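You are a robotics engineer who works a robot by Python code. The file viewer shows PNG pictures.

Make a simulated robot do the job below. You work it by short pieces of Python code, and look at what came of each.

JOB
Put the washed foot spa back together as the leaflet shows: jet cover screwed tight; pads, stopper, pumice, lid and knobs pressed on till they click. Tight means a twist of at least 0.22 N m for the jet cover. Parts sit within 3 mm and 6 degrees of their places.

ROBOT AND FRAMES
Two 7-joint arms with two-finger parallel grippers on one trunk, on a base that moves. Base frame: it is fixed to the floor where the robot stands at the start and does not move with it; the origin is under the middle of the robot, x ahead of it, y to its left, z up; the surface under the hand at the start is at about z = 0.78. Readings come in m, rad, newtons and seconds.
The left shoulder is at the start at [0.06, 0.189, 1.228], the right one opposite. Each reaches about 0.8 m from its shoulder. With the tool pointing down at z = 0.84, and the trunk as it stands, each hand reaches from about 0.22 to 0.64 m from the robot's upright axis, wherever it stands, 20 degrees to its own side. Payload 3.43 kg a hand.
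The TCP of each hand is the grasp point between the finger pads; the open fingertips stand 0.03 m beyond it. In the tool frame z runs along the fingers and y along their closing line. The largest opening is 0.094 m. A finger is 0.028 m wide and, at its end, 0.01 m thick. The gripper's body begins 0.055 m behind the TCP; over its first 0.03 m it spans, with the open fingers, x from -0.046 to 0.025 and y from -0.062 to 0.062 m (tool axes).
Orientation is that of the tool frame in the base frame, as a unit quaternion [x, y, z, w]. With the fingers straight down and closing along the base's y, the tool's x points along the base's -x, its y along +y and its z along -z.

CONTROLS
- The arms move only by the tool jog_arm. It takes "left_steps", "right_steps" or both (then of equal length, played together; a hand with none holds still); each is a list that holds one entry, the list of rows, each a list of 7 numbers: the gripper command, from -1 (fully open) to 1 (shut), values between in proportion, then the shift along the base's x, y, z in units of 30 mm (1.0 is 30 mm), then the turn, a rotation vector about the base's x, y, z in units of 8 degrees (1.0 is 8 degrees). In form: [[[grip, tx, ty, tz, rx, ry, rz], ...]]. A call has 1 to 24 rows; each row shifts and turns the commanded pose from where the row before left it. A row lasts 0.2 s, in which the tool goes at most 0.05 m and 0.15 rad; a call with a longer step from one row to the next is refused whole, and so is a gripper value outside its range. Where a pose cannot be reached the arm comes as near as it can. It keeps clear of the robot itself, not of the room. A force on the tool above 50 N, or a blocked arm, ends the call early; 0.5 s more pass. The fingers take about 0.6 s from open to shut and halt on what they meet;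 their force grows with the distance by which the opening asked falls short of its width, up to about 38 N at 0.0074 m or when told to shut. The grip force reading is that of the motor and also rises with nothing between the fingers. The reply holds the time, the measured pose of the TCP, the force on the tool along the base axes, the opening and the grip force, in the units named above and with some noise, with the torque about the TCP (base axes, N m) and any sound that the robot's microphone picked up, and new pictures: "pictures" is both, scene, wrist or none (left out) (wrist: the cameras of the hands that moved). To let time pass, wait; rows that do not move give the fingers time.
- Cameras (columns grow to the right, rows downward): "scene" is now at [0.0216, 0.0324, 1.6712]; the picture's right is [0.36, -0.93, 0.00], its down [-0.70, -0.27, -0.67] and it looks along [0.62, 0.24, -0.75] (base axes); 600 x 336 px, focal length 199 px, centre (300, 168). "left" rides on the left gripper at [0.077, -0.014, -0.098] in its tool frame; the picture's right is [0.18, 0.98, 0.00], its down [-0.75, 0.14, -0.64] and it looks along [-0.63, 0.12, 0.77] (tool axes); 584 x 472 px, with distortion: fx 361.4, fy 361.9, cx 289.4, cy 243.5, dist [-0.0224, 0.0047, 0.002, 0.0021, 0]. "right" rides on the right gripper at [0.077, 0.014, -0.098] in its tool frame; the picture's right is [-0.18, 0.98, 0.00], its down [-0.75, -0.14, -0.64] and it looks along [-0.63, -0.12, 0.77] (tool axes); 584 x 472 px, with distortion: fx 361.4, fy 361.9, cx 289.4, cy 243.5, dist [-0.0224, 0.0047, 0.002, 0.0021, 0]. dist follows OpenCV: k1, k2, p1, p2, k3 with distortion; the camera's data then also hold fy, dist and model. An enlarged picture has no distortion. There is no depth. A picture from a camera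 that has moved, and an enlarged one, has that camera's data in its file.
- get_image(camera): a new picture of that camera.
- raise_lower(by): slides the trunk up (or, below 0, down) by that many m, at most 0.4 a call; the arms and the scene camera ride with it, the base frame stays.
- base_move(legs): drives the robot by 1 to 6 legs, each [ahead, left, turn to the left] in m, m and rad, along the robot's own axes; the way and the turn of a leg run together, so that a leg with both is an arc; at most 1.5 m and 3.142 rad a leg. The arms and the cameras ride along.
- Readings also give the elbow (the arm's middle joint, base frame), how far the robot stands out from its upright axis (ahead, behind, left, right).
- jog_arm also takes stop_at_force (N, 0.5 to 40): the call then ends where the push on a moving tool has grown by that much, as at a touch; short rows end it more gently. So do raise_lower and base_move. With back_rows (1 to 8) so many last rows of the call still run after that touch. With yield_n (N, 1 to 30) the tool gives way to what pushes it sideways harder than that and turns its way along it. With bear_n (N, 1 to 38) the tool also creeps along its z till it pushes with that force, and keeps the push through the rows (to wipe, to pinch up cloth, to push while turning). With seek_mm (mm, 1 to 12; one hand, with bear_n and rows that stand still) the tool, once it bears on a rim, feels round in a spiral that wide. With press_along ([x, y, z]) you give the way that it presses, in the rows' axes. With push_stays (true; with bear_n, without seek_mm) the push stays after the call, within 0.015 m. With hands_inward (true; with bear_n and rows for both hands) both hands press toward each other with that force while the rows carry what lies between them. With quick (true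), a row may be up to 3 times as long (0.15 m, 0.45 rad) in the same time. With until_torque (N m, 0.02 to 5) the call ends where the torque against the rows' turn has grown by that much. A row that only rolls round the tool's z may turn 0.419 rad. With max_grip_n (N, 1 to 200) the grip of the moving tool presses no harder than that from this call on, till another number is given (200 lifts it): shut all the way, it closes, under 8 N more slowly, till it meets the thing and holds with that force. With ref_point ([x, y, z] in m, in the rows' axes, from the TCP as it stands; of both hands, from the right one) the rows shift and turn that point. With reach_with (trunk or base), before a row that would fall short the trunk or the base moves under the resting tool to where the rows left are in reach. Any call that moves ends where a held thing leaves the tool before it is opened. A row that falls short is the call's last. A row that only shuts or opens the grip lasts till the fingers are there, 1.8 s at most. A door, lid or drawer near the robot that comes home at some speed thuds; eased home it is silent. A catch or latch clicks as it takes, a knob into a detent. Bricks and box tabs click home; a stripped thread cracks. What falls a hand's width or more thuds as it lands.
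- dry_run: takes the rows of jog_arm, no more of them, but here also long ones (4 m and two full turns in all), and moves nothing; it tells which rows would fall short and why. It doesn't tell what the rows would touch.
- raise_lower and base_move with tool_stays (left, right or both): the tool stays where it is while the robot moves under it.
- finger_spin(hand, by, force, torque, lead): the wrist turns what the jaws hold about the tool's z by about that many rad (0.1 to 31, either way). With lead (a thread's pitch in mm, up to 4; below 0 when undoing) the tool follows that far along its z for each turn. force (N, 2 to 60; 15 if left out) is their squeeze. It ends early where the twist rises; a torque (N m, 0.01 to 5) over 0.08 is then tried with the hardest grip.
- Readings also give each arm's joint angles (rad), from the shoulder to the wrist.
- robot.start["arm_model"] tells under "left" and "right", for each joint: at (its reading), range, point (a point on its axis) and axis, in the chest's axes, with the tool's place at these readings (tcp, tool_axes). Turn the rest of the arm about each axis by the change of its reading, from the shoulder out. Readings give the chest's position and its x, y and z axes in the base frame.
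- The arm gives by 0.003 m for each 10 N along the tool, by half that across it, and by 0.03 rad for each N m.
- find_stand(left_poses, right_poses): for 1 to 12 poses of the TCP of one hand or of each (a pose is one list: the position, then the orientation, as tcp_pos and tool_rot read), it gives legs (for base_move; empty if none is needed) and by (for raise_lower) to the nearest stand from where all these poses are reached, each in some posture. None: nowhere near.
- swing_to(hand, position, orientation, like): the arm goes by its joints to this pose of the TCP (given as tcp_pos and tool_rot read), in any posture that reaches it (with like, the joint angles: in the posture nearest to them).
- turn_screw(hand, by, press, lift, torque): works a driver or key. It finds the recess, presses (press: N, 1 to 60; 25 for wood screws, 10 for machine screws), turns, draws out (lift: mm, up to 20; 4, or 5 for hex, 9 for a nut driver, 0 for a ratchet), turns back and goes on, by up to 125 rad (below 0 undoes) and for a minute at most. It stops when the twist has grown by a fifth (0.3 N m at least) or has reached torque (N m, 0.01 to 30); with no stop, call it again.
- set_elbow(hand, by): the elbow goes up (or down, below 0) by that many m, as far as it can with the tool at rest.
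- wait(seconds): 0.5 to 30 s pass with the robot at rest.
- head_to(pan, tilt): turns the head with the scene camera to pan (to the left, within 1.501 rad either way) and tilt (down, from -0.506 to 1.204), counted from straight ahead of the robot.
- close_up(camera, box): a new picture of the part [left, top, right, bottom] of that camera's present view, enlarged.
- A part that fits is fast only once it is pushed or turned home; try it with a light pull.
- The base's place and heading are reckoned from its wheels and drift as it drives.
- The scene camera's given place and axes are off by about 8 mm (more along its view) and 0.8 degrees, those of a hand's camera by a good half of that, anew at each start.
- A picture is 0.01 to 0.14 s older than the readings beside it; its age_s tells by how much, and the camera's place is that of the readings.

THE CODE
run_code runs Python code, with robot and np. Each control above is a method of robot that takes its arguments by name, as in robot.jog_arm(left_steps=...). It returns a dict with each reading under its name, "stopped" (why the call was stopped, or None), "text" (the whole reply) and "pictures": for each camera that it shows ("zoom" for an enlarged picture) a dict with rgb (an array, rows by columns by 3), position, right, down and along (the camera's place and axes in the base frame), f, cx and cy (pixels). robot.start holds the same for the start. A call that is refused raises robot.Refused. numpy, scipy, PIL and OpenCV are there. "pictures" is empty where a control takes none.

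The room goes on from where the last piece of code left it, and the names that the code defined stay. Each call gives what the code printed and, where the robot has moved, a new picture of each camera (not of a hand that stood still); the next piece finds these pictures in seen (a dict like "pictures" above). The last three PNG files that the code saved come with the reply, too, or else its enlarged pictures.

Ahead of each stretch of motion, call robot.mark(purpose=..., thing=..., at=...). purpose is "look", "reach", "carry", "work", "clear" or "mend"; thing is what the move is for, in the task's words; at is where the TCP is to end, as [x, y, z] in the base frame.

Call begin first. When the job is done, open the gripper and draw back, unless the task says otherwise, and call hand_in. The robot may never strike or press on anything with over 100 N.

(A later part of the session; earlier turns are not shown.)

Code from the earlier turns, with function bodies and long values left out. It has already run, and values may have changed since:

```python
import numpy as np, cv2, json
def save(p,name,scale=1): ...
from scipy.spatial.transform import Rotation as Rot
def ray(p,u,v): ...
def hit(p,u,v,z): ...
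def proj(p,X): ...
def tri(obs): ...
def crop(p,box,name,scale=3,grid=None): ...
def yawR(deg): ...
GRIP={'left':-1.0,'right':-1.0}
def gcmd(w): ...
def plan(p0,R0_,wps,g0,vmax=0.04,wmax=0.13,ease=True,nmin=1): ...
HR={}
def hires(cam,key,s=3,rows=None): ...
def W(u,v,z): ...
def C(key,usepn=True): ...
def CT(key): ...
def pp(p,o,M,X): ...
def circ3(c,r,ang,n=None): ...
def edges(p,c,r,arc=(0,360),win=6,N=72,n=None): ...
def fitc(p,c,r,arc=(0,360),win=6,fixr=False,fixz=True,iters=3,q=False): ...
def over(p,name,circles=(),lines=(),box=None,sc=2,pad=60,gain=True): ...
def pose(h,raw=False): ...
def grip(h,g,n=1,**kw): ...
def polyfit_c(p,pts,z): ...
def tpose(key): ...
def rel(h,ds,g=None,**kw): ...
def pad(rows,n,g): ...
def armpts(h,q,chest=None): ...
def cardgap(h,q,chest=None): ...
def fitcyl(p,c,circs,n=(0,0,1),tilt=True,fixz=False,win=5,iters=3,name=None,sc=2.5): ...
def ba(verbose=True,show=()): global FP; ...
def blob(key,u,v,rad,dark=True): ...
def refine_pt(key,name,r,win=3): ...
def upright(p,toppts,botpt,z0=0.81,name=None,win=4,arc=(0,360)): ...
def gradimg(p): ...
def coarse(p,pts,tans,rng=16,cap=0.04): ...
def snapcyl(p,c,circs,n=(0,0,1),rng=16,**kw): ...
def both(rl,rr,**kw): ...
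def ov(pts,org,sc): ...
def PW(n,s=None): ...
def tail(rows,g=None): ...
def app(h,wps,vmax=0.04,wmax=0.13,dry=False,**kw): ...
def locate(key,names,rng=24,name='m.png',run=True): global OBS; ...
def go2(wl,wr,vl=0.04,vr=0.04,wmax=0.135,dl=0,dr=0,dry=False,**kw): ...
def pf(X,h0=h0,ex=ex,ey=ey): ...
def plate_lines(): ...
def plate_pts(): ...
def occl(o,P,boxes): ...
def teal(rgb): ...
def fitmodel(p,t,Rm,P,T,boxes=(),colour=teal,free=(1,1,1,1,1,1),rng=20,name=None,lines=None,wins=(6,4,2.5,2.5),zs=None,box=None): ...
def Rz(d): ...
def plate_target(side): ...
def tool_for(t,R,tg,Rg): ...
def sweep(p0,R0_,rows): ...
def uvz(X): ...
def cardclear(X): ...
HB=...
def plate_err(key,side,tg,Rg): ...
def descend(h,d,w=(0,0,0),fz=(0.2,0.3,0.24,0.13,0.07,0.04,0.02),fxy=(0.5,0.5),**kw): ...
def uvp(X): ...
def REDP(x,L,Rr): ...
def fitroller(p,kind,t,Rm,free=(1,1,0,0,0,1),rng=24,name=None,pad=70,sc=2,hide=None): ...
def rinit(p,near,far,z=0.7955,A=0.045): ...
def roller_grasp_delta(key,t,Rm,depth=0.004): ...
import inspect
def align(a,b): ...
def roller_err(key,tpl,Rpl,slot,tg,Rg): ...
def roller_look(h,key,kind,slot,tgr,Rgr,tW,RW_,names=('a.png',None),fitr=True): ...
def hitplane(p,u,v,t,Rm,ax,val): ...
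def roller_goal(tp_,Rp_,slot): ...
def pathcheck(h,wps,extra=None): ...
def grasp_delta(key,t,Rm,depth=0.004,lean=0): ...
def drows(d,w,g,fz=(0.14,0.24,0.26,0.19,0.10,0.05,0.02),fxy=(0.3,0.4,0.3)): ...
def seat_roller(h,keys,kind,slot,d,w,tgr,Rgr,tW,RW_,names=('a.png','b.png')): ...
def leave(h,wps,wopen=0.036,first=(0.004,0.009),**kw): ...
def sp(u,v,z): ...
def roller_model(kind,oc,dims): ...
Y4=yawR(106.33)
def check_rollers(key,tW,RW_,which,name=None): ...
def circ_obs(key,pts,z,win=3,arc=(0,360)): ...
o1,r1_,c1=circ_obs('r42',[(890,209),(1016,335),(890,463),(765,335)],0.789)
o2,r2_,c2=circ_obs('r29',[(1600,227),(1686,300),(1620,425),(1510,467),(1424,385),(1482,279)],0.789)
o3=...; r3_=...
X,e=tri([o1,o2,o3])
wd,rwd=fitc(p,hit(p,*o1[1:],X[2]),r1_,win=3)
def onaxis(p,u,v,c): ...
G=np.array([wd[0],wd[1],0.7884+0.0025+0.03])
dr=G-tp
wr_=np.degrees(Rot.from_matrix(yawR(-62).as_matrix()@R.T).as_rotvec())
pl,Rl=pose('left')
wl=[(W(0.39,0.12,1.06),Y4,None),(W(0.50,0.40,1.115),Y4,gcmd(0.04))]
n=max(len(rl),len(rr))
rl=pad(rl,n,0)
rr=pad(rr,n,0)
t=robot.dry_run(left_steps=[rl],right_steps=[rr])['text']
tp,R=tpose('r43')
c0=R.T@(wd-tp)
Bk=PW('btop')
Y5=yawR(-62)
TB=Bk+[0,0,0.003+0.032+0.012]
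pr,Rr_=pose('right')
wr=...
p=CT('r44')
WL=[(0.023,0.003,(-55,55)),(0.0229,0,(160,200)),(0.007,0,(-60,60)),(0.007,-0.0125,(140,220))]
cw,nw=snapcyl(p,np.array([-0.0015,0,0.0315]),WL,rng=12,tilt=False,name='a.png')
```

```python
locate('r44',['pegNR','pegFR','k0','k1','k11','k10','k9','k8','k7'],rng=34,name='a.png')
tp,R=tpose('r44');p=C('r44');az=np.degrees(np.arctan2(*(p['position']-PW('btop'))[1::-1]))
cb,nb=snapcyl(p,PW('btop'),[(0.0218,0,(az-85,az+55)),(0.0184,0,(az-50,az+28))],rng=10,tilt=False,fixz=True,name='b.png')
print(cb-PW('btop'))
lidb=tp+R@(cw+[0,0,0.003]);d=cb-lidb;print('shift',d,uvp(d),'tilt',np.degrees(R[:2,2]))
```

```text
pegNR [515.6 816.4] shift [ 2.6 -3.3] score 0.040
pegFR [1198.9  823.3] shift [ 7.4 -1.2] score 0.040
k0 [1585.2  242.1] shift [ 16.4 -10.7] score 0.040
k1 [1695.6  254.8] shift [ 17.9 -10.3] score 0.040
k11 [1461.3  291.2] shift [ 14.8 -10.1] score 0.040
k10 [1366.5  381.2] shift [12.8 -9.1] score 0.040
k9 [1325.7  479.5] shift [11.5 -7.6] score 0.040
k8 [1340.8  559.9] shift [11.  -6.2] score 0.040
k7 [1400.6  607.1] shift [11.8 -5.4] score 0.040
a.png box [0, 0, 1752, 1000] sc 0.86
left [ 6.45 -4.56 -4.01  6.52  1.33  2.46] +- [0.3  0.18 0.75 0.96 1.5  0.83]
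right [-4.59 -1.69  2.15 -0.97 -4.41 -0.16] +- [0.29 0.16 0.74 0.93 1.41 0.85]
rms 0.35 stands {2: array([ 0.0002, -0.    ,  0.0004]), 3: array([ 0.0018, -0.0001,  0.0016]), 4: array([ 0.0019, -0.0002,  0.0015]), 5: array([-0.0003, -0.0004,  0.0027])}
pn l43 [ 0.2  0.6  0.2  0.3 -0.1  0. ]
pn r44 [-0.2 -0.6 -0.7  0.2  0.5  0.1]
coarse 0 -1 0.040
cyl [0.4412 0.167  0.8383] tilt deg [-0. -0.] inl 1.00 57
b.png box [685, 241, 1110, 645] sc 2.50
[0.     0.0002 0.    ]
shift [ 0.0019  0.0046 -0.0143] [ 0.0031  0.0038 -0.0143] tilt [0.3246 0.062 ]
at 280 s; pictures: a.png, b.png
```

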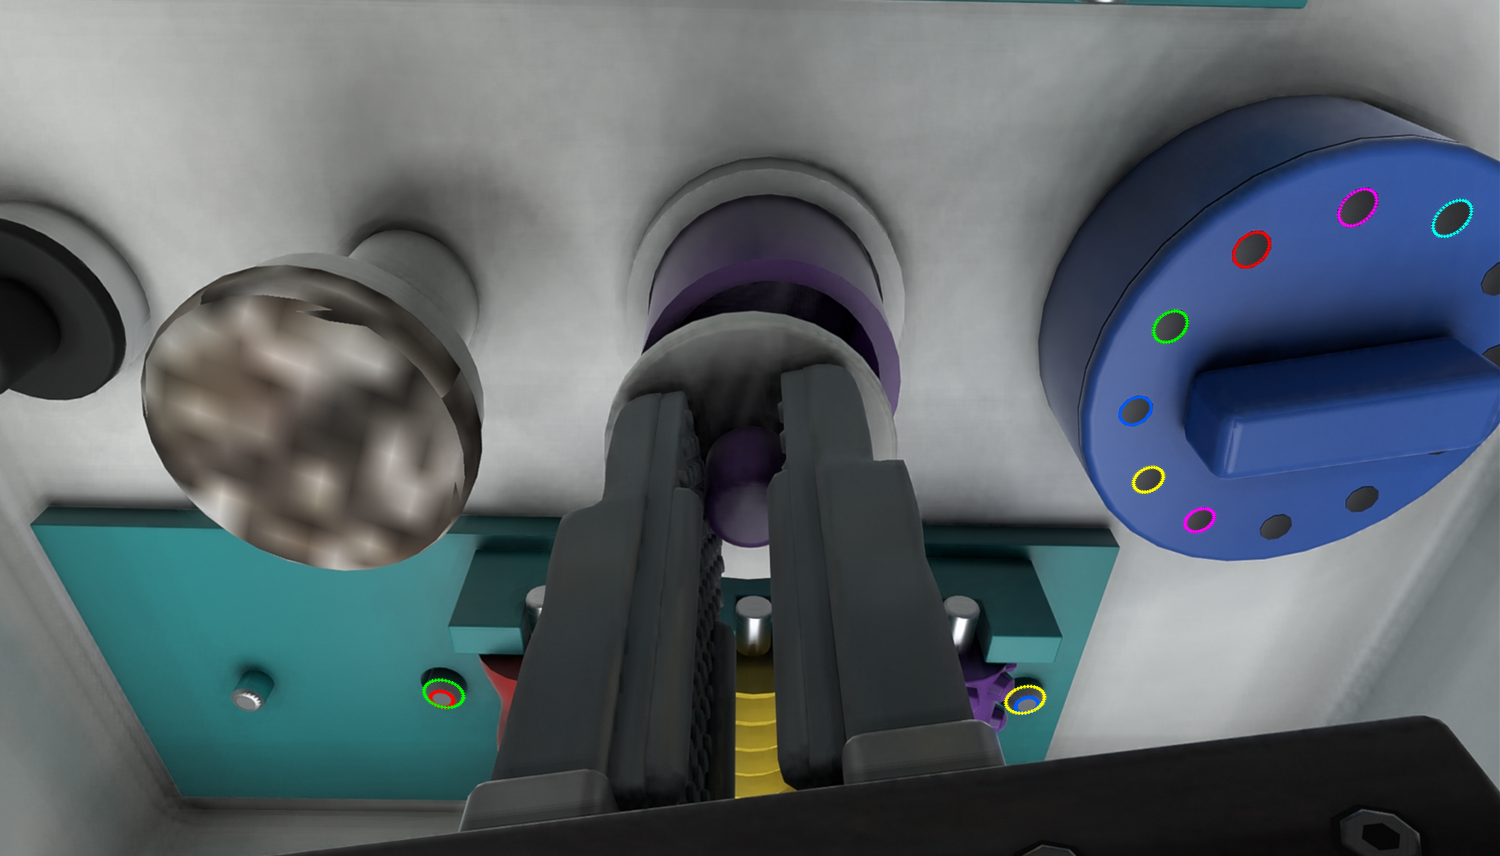

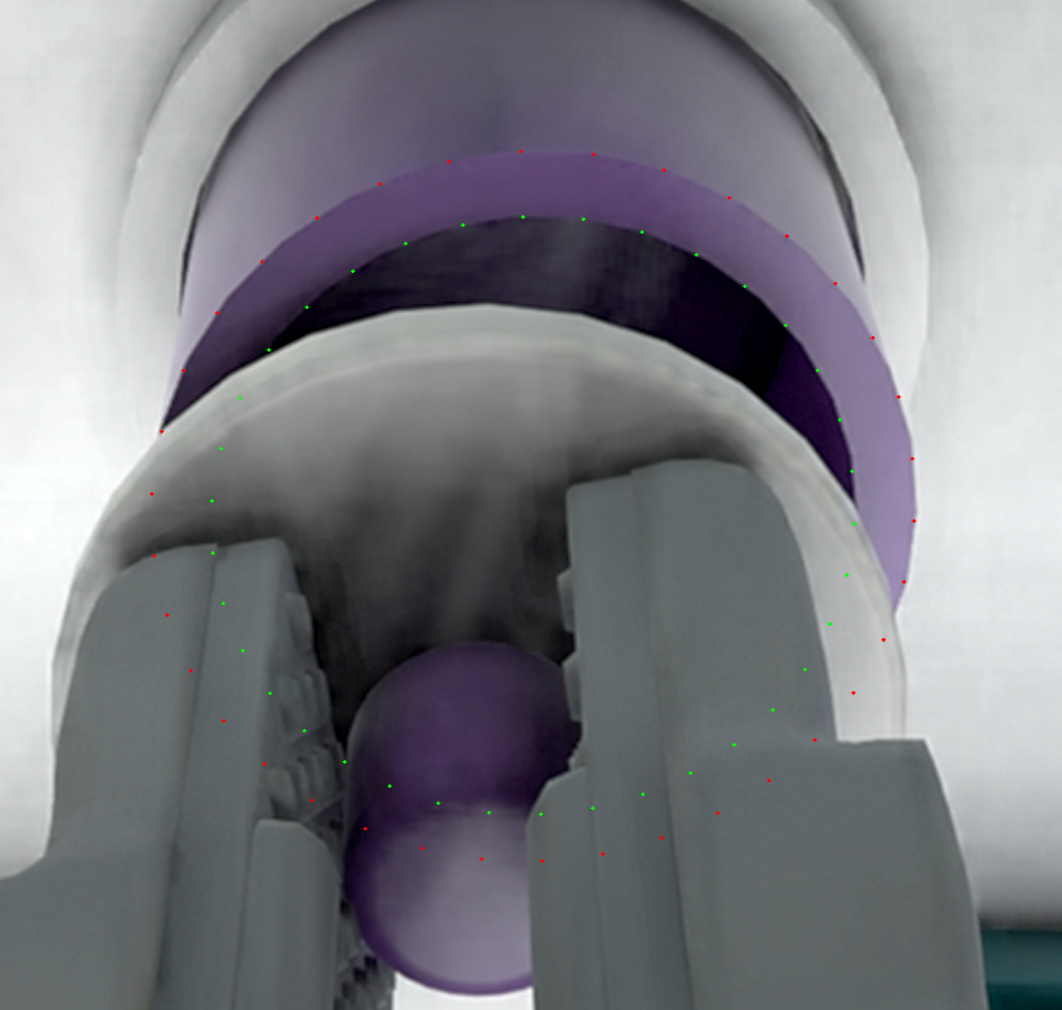

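```python
r=rel('right',[[d[0]*0.65,d[1]*0.65,-0.002],[d[0]*0.35,d[1]*0.35,-0.0025],[0,0,-0.0015]])
def lid_look(key,name='b.png'):
    hires('right',key);locate(key,['pegNR','pegFR','k0','k11','k10','k9','k8','k7'],rng=24,name=None,run=False);ba(verbose=False)
    tp,R=tpose(key);c,_=snapcyl(CT(key),cw,WL,rng=5,tilt=False)
    lidb=tp+R@(cw+[0,0,0.003]);d=PW('btop')+[0,0.0001,0]-lidb;print('shift',d,uvp(d),'tilt',np.degrees(R[:2,2]))
    over(C(key),name,[(PW('btop'),0.0218),(lidb,0.023)],sc=2.2,pad=90);return d
d=lid_look('r45')
```

```text
[280.7] right p=[0.4389 0.1675 0.8812] ypr=[-62.   -0.2   0.4] F=[0.2, -0.8, -0.5] T=[0.0, 0.03, -0.02] w=0.0126 ff=22.5 stop=None right joints allow a turn about the tool's z of: [1.222, -6.283]
pegNR [498.  844.5] shift [-3.9  0.8] score 0.040
pegFR [1186.   851.3] shift [-2.6  1.2] score 0.039
k0 [1566.7  284.9] shift [-5.5 -0.3] score 0.040
k11 [1442.1  333.2] shift [-5.4 -0.3] score 0.040
k10 [1347.6  421.7] shift [-5.1 -0.3] score 0.040
k9 [1307.5  518.4] shift [-5.  -0.1] score 0.040
k8 [1323.4  597.3] shift [-4.7  0. ] score 0.040
k7 [1384.1  643.6] shift [-4.3  0. ] score 0.040
coarse -1 2 0.034
cyl [-0.0007  0.0002  0.0306] tilt deg [-0.  0.] inl 0.90 60
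shift [-0.0001 -0.0002 -0.0094] [-0.0002 -0.0001 -0.0094] tilt [0.3242 0.031 ]
b.png box [616, 256, 1137, 755] sc 2.20
at 281 s; pictures: scene, right, b.png
```

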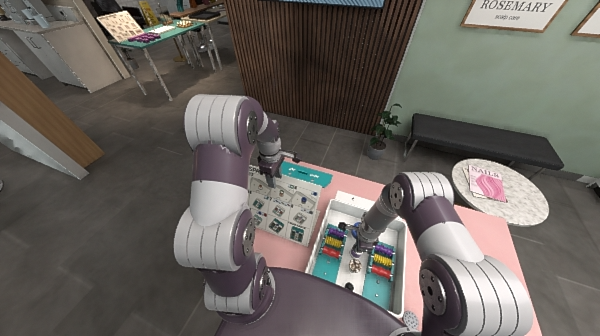

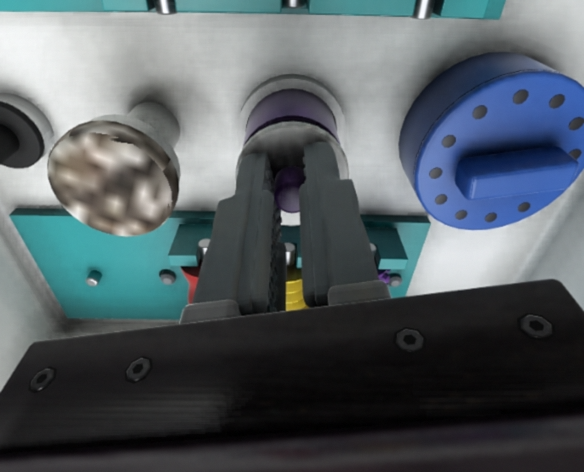

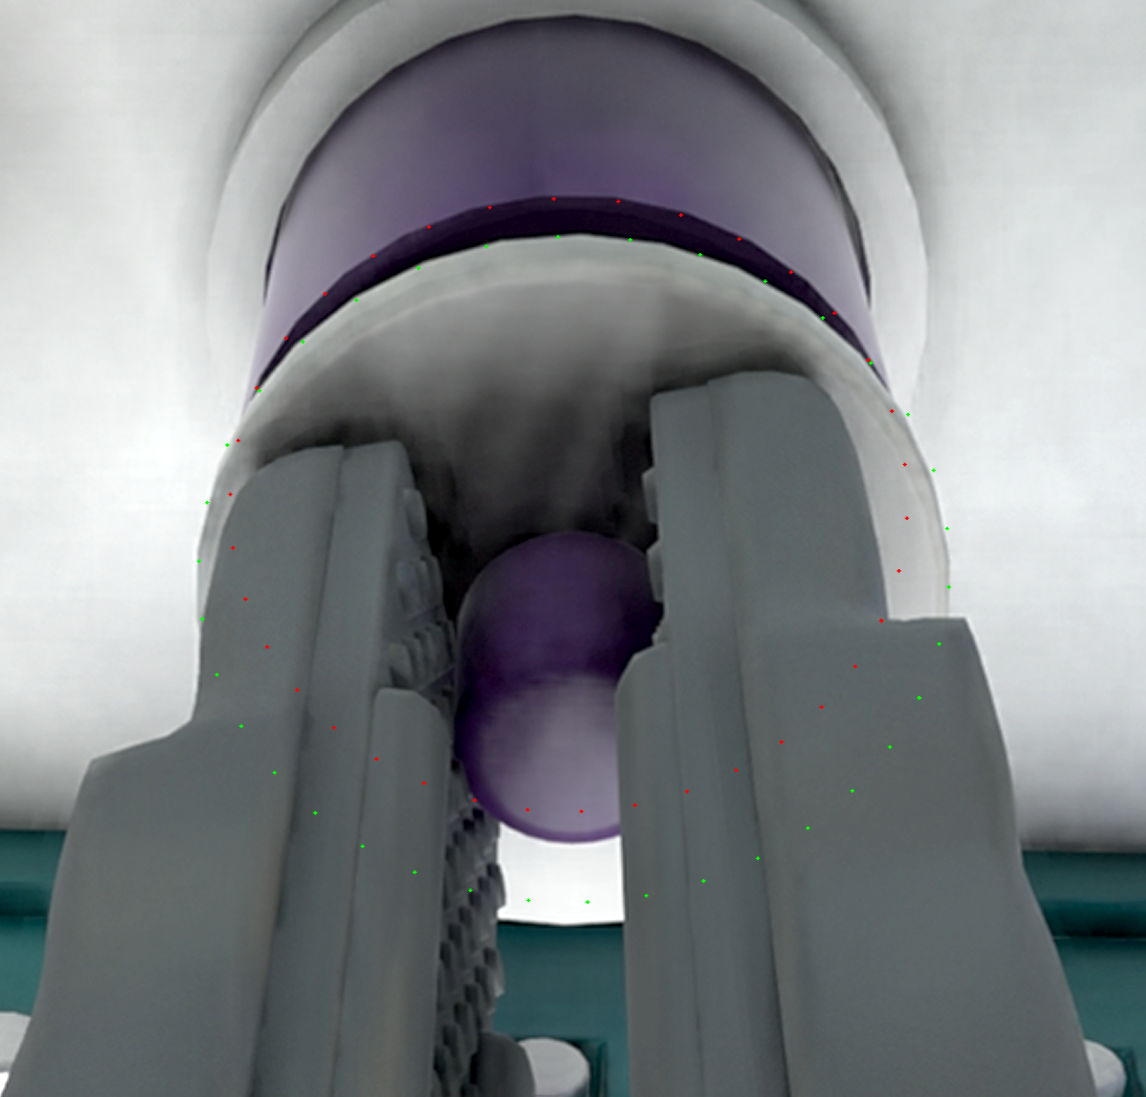

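```python
robot.mark(purpose='work',thing='basket lid',at=list(map(float,pose('right')[0]+d)))
r=rel('right',[[0,0,-0.002]]*7,stop_at_force=9)
print(r['text'][-600:])
d=lid_look('r46')
```

```text
[282.4] right p=[0.4385 0.1673 0.8742] ypr=[-62.   -0.2   0.4] F=[-1.2, 0.3, 0.1] T=[-0.02, -0.01, 0.03] w=0.0126 ff=22.0 stop=stopped in row 6 (right hand): the force on the tool changed by as much as was asked; the commanded pose now lies on the row's line, as far along as the tool got right joints allow a turn about the tool's z of: [1.222, -6.283] | heard: snap | stopped in row 6 (right hand): the force on the tool changed by as much as was asked; the commanded pose now lies on the row's line, as far along as the tool got
806, 1.564, -0.026, 0.134, 1.749]
right_elbow: [0.3773, 0.1219, 1.342]
right joints allow a turn about the tool's z of: [1.222, -6.283]
trunk travel left (down, up): [-0.8, 0.19]
robot x, y, heading: [0.0664, 0.1335, 0.302]
stands out: [0.458, 0.252, 0.333, 0.272]
chest position: [0.0634, 0.1351, 1.2276]
chest axes: [[0.9567, 0.2912, -0.0016], [-0.2912, 0.9567, -0.0006], [0.0014, 0.0011, 1.0]]
head pan, tilt: [0.37, 0.841]
heard: snap
stopped in row 6 (right hand): the force on the tool changed by as much as was asked; the commanded pose now lies on the row's line, as far along as the tool got
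pegNR [489.6 869.9] shift [-0.9 -6. ] score 0.040
pegFR [1193.1  876.8] shift [-1.7 -4.2] score 0.040
k0 [1596.3  304.8] shift [-2.3 -9.3] score 0.040
k11 [1465.8  354.6] shift [-2.2 -9.1] score 0.040
k10 [1366.4  445.2] shift [-1.9 -8.9] score 0.040
k9 [1323.6  543.9] shift [-2.  -8.2] score 0.040
k8 [1339.3  624.2] shift [-1.9 -7.6] score 0.040
k7 [1401.5  671.1] shift [-1.8 -7.3] score 0.040
coarse -1 2 0.034
cyl [-0.0008  0.0001  0.0307] tilt deg [-0. -0.] inl 0.91 67
shift [-0.0002 -0.0002 -0.0018] [-0.0002 -0.0002 -0.0018] tilt [ 0.3833 -0.0053]
b.png box [616, 273, 1137, 755] sc 2.20
at 282 s; pictures: scene, right, b.png
```

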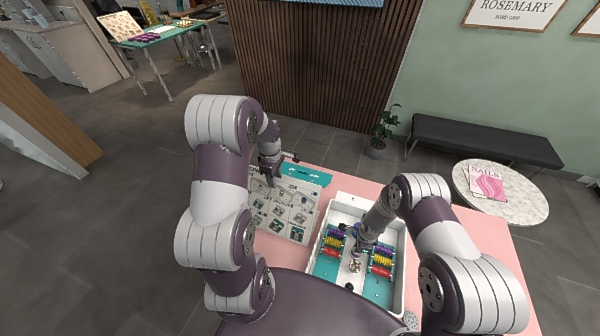

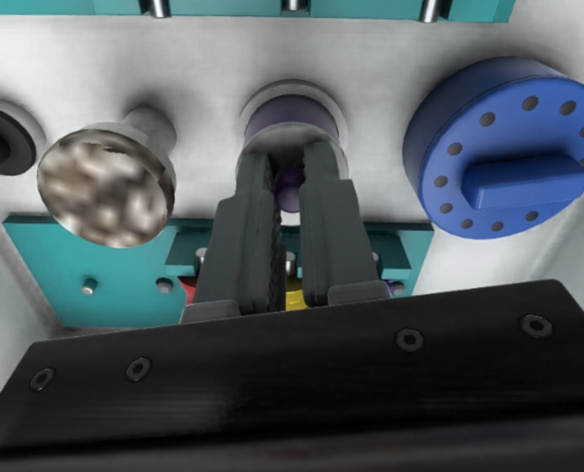

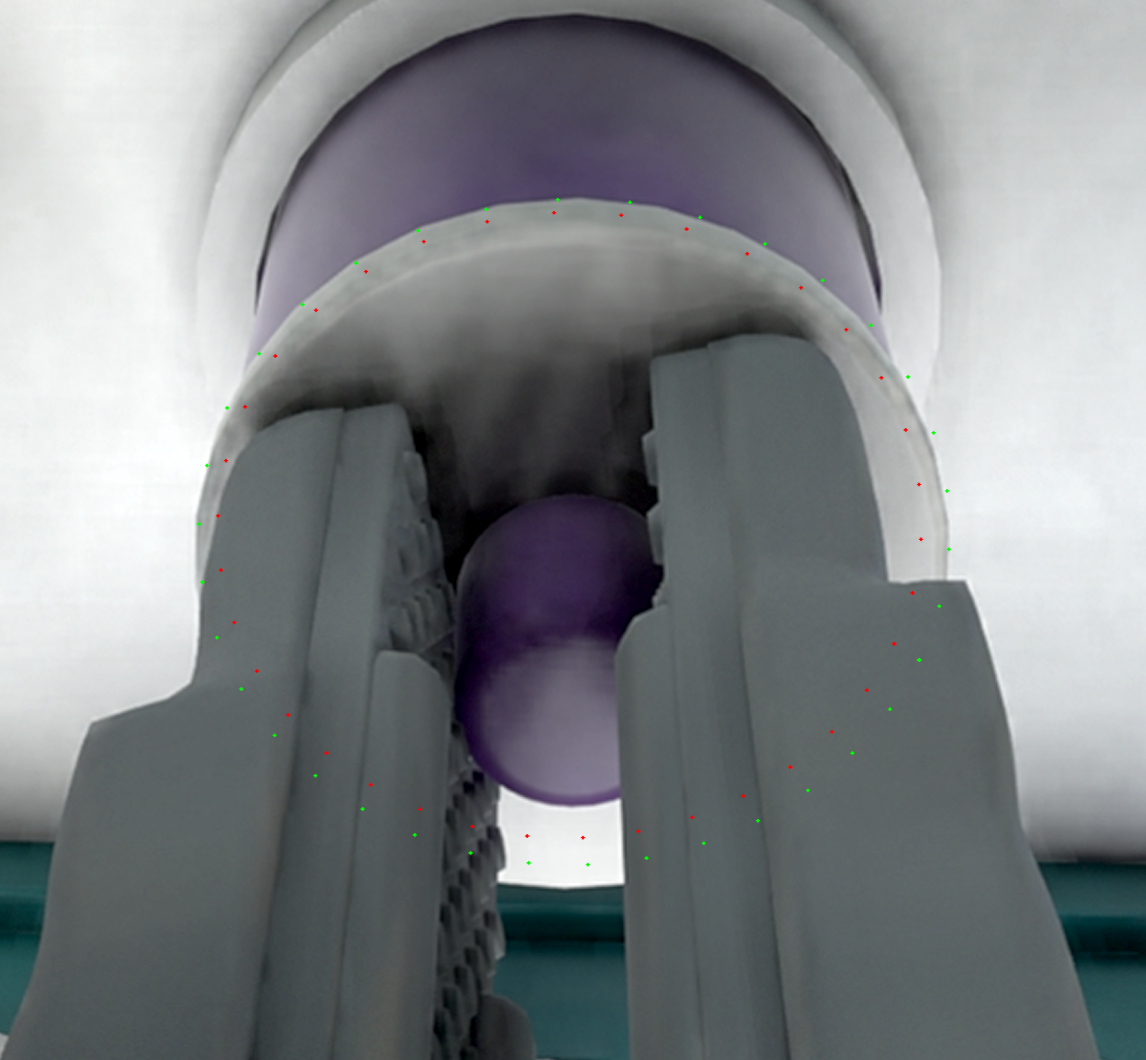

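```python
r=rel('right',[[0,0,-0.0012],[0,0,-0.0012],[0,0,-0.0006],[0,0,0],[0,0,0]],stop_at_force=10)
print(r.get('right_mean force'))
d=lid_look('r47')
p=C('r35');print(uvp(hit(p,0,255,0.792)))
s=hires('scene','s34');crop(s,(900,560,1500,1008),'a.png',scale=2)
```

```text
[283.6] right p=[0.439  0.167  0.8733] ypr=[-62.   -0.2   0.4] F=[-0.4, -0.6, 3.9] T=[-0.04, 0.04, 0.04] w=0.0126 ff=22.5 stop=None right joints allow a turn about the tool's z of: [1.222, -6.283]
[-0.48, -0.51, 3.89]
pegNR [487.8 873.1] shift [-1.3  1.1] score 0.040
pegFR [1192.4  879.6] shift [-1.6  1.3] score 0.040
k0 [1595.2  309.3] shift [-3.3  1.6] score 0.040
k11 [1464.4  358.9] shift [-3.3  1.5] score 0.040
k10 [1365.   449.6] shift [-3.   1.4] score 0.040
k9 [1322.3  548.2] shift [-2.8  1.4] score 0.040
k8 [1338.   628.2] shift [-2.6  1.4] score 0.040
k7 [1400.3  675. ] shift [-2.5  1.1] score 0.040
coarse -1 2 0.033
cyl [-0.0008  0.0001  0.0307] tilt deg [-0.  0.] inl 0.89 65
shift [-0.0003 -0.0006 -0.0014] [-0.0004 -0.0005 -0.0014] tilt [0.3612 0.0448]
b.png box [616, 273, 1137, 755] sc 2.20
[ 0.3337 -0.2016  0.792 ]
at 284 s; pictures: scene, b.png, a.png
```

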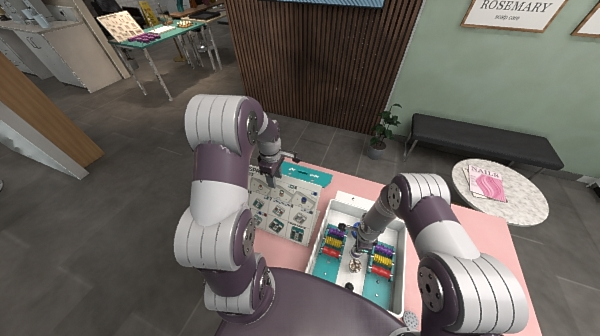

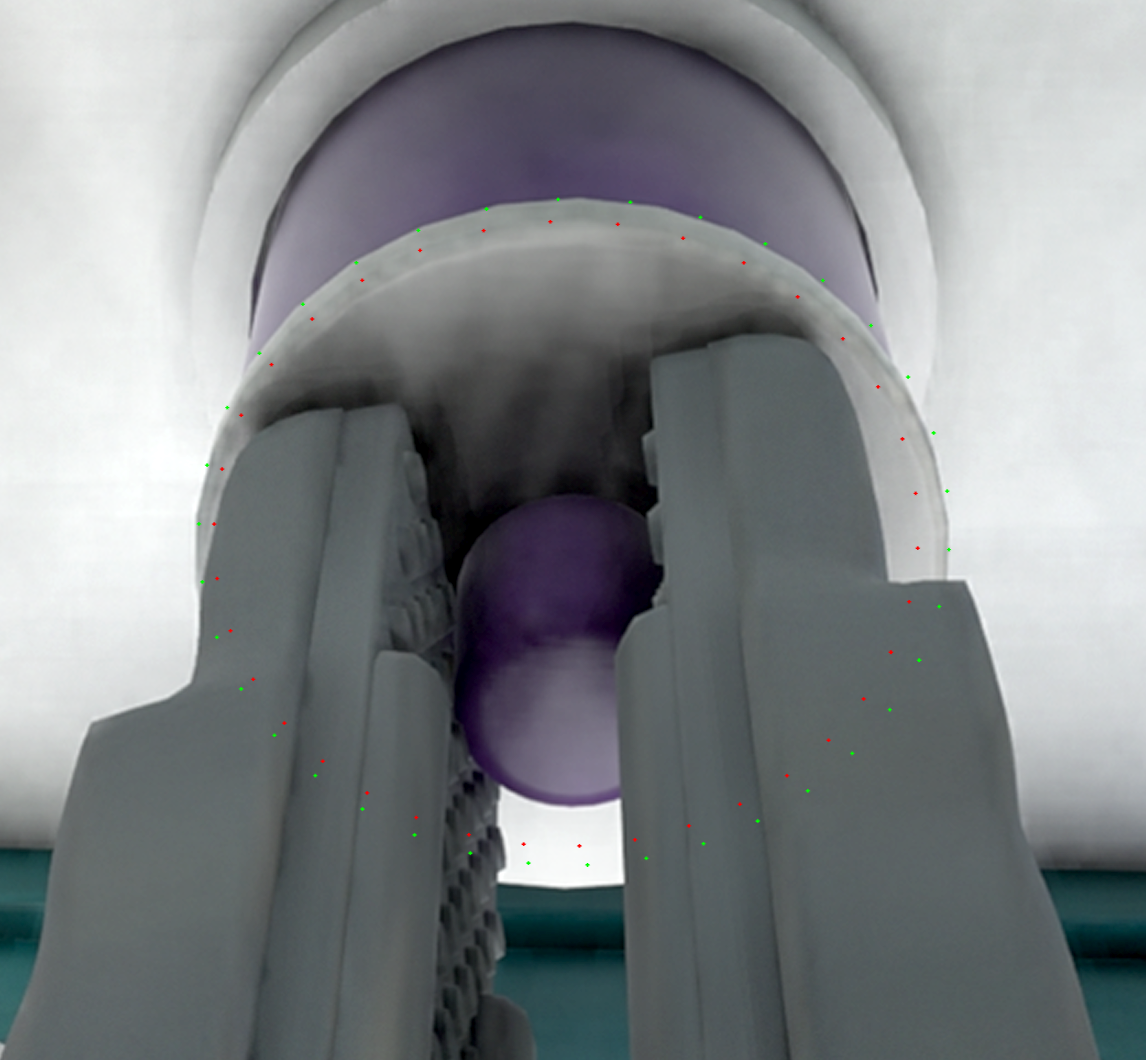

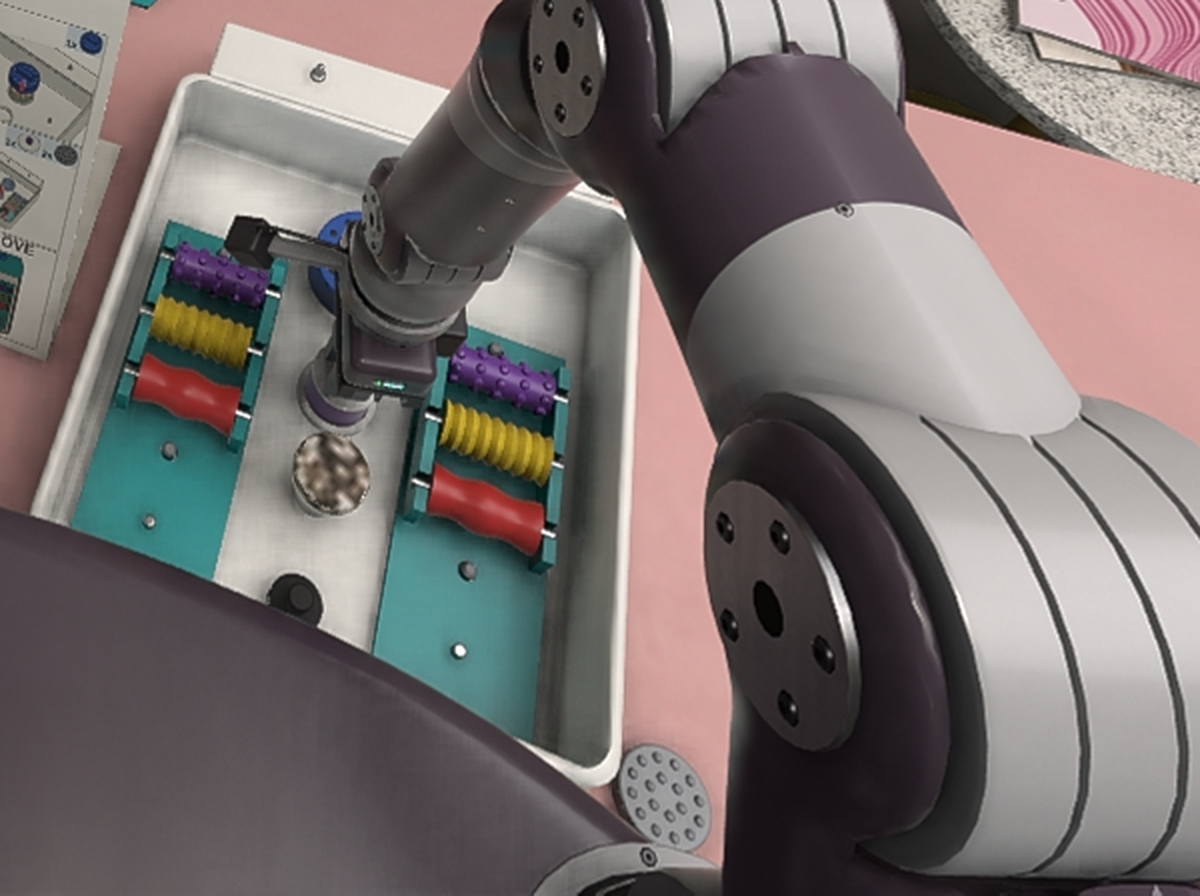

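```python
pr,Rr_=pose('right');pd2=W(0.3075,-0.2745,0.792)
wr=[(pr+[0,0,0.04],Rr_,gcmd(0.03)),(W(0.455,-0.02,0.94),yawR(-40),gcmd(0.04)),(W(0.37,-0.19,0.94),yawR(25),gcmd(0.066)),(pd2+[0,0,0.09],yawR(70),gcmd(0.068))]
app('right',wr,dry=True,wmax=0.14)
robot.mark(purpose='clear',thing='basket lid',at=list(map(float,wr[0][0])))
grip('right',gcmd(0.026))
hires('right','r48');crop(HR['r48'],(600,100,1200,750),'b.png',scale=2)
robot.mark(purpose='reach',thing='first pad',at=list(map(float,pd2+[0,0,0.02])))
r=app('right',wr,wmax=0.14);print(r['right_joint angles'])
hires('right','r49');save(HR['r49'],'a.png')
```

```text
21 every row is in reach
[284.4] right p=[0.4406 0.1677 0.8716] ypr=[-62.   -0.2   0.3] F=[-0.3, -1.5, 2.7] T=[-0.01, -0.02, 0.01] w=0.0268 ff=0.2 stop=None right joints allow a turn about the tool's z of: [1.222, -6.283]
[289.5] right p=[ 0.371  -0.1804  0.8807] ypr=[69.8 -0.   0.3] F=[0.0, -0.4, 0.3] T=[0.0, 0.0, 0.0] w=0.0679 ff=0.0 stop=None right joints allow a turn about the tool's z of: [6.283, -3.84]
[0.942, 0.326, 1.148, 1.663, -0.23, 0.005, -1.632]
at 290 s; pictures: scene, right, b.png, a.png
```

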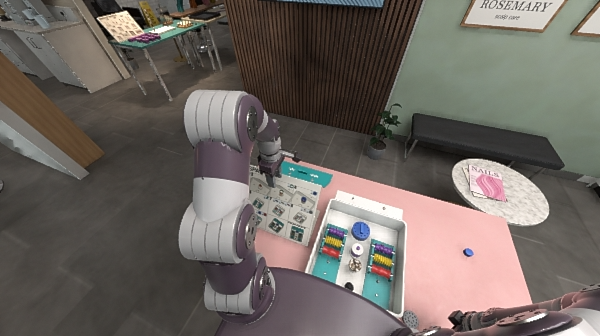

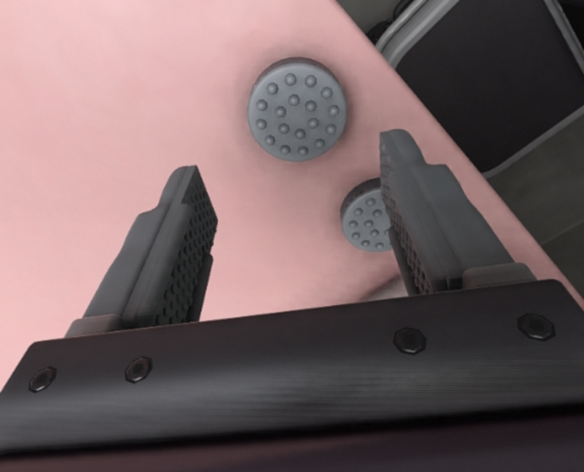

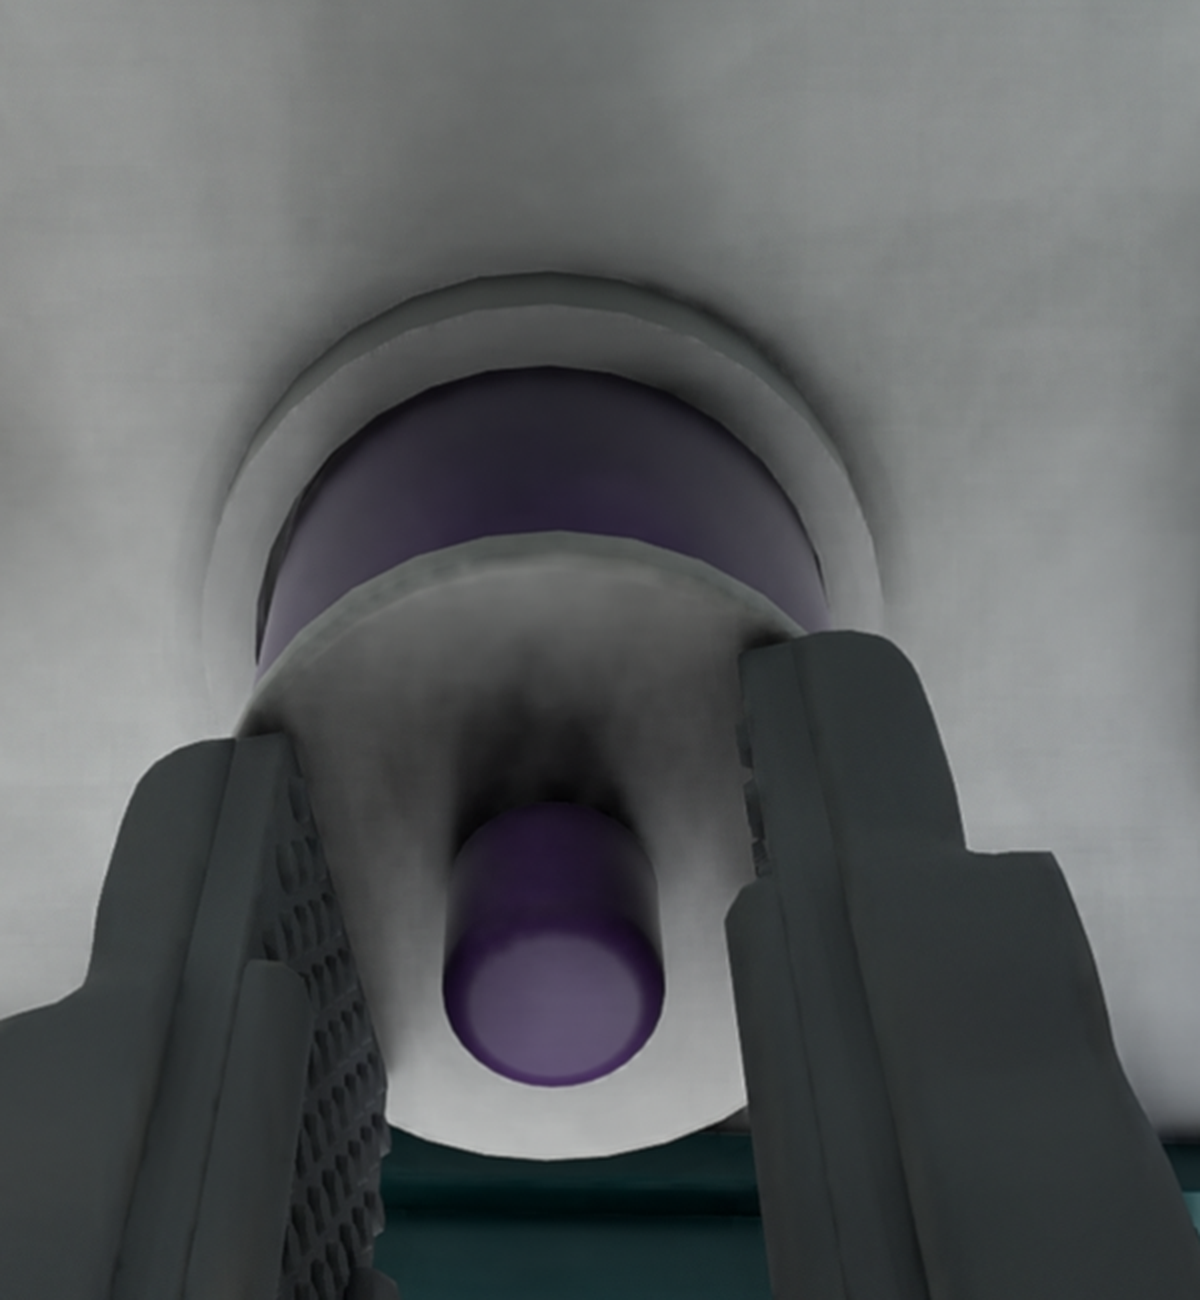

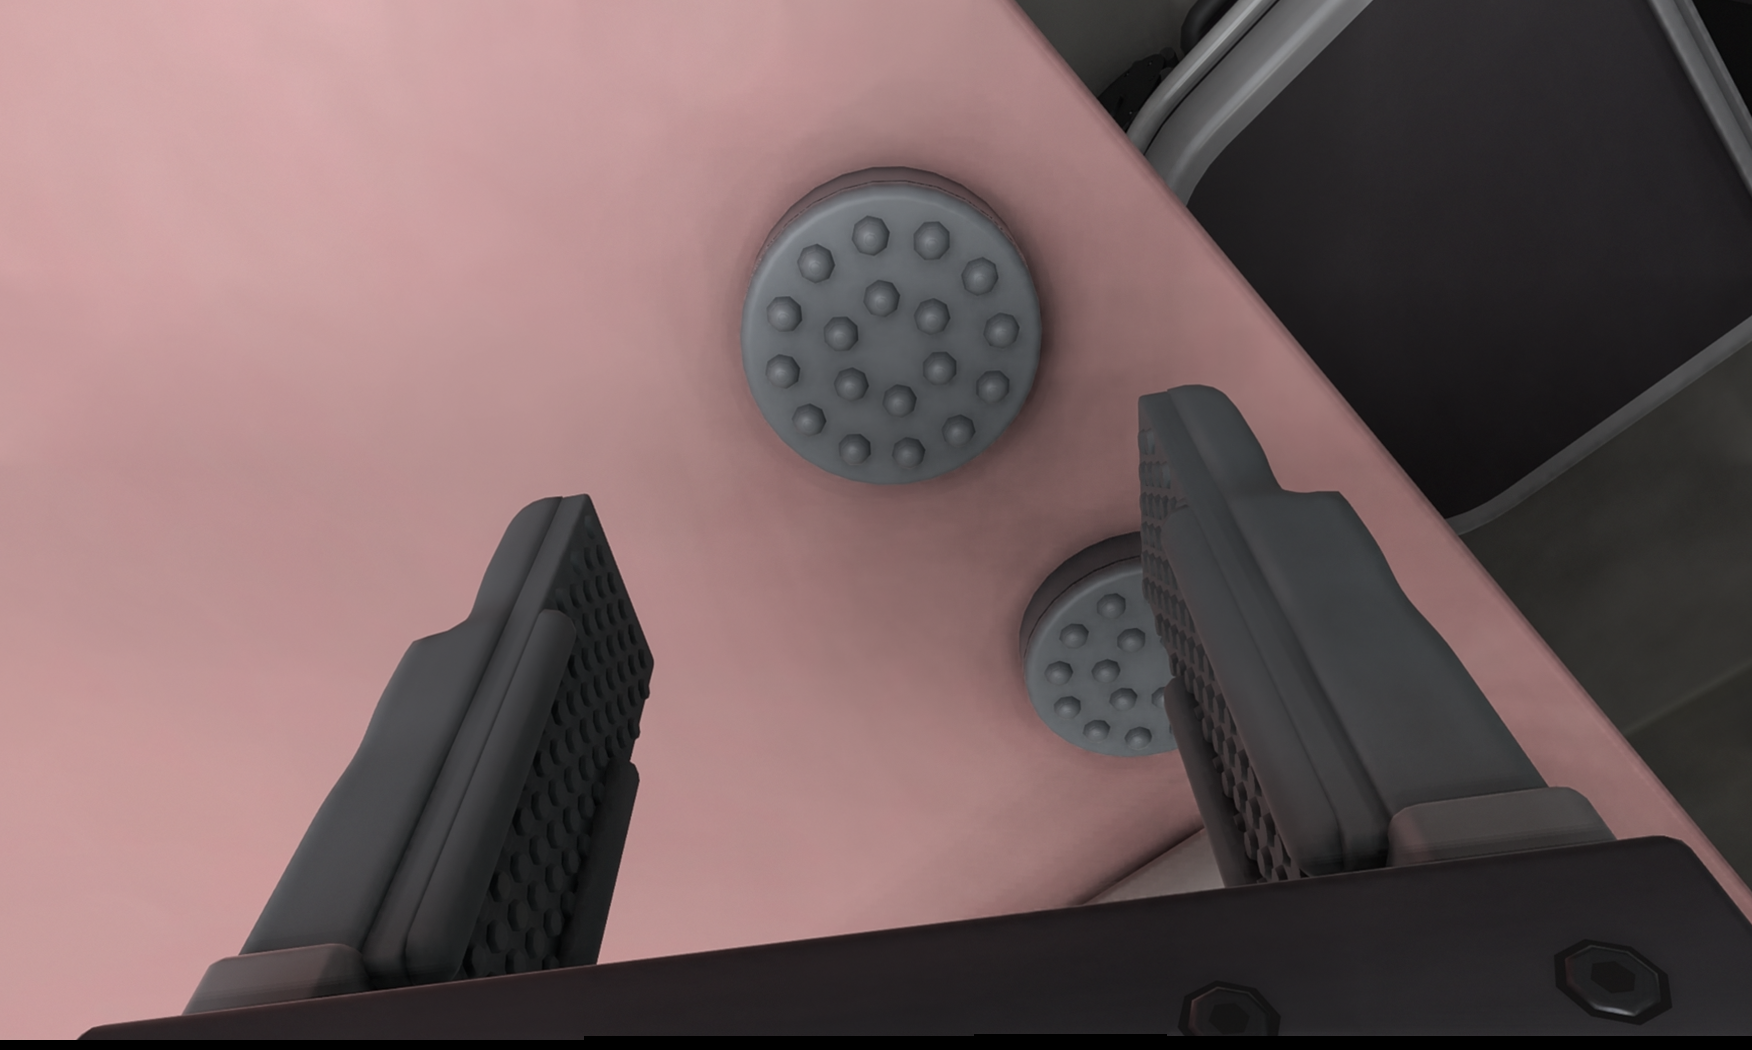

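```python
p=C('r49');az=np.degrees(np.arctan2(*(p['position']-pd2)[1::-1]))
nub=[(870,235),(931,240),(979,275),(1001,330),(992,386),(958,430),(908,453),(854,449),(809,420),(782,371),(784,314),(815,262)]
c1,rn=polyfit_c(p,nub,0.792);o1=(p,*proj(p,c1)[0])
q=C('r35');nub2=[(156,486),(189,476),(227,484),(263,508),(285,538),(287,568),(271,589),(241,597),(205,590),(171,569),(147,539),(141,508)]
c2,rn2=polyfit_c(q,nub2,0.792);o2=(q,*proj(q,c2)[0]);X,e=tri([o1,o2]);print(X,uvp(X),e,rn,rn2)
cN=hit(p,*o1[1:],X[2])
for nm,uv in (('bottom',(890,166.5)),('seam',(890,180.5)),('far',(893,484)),('left',(742,330)),('right',(1041,330))):
    o,dd=ray(p,*uv);print(nm,[(z,round(float(np.linalg.norm((o+dd*(z-o[2])/dd[2]-cN)[:2])),4)) for z in (0.779,0.782,0.786,0.789,0.792)])
crop(HR['r49'],(720,140,1070,500),'a.png',scale=3);crop(HR['r35'],(90,400,360,640),'b.png',scale=4)
crop(HR['l35'],(250,380,420,530),'c.png',scale=5)
```

```text
[ 0.3685 -0.1794  0.7907] [ 0.3043 -0.2745  0.7907] [0.0002, 0.0002] 0.019174597218038856 0.019037686631822197
bottom [(0.779, 0.0265), (0.782, 0.0272), (0.786, 0.0281), (0.789, 0.0287), (0.792, 0.0294)]
seam [(0.779, 0.0244), (0.782, 0.0251), (0.786, 0.026), (0.789, 0.0267), (0.792, 0.0274)]
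far [(0.779, 0.0314), (0.782, 0.0299), (0.786, 0.0278), (0.789, 0.0263), (0.792, 0.0247)]
left [(0.779, 0.0267), (0.782, 0.0264), (0.786, 0.026), (0.789, 0.0258), (0.792, 0.0256)]
right [(0.779, 0.0278), (0.782, 0.0273), (0.786, 0.0267), (0.789, 0.0263), (0.792, 0.0259)]
at 290 s; pictures: a.png, b.png, c.png
```

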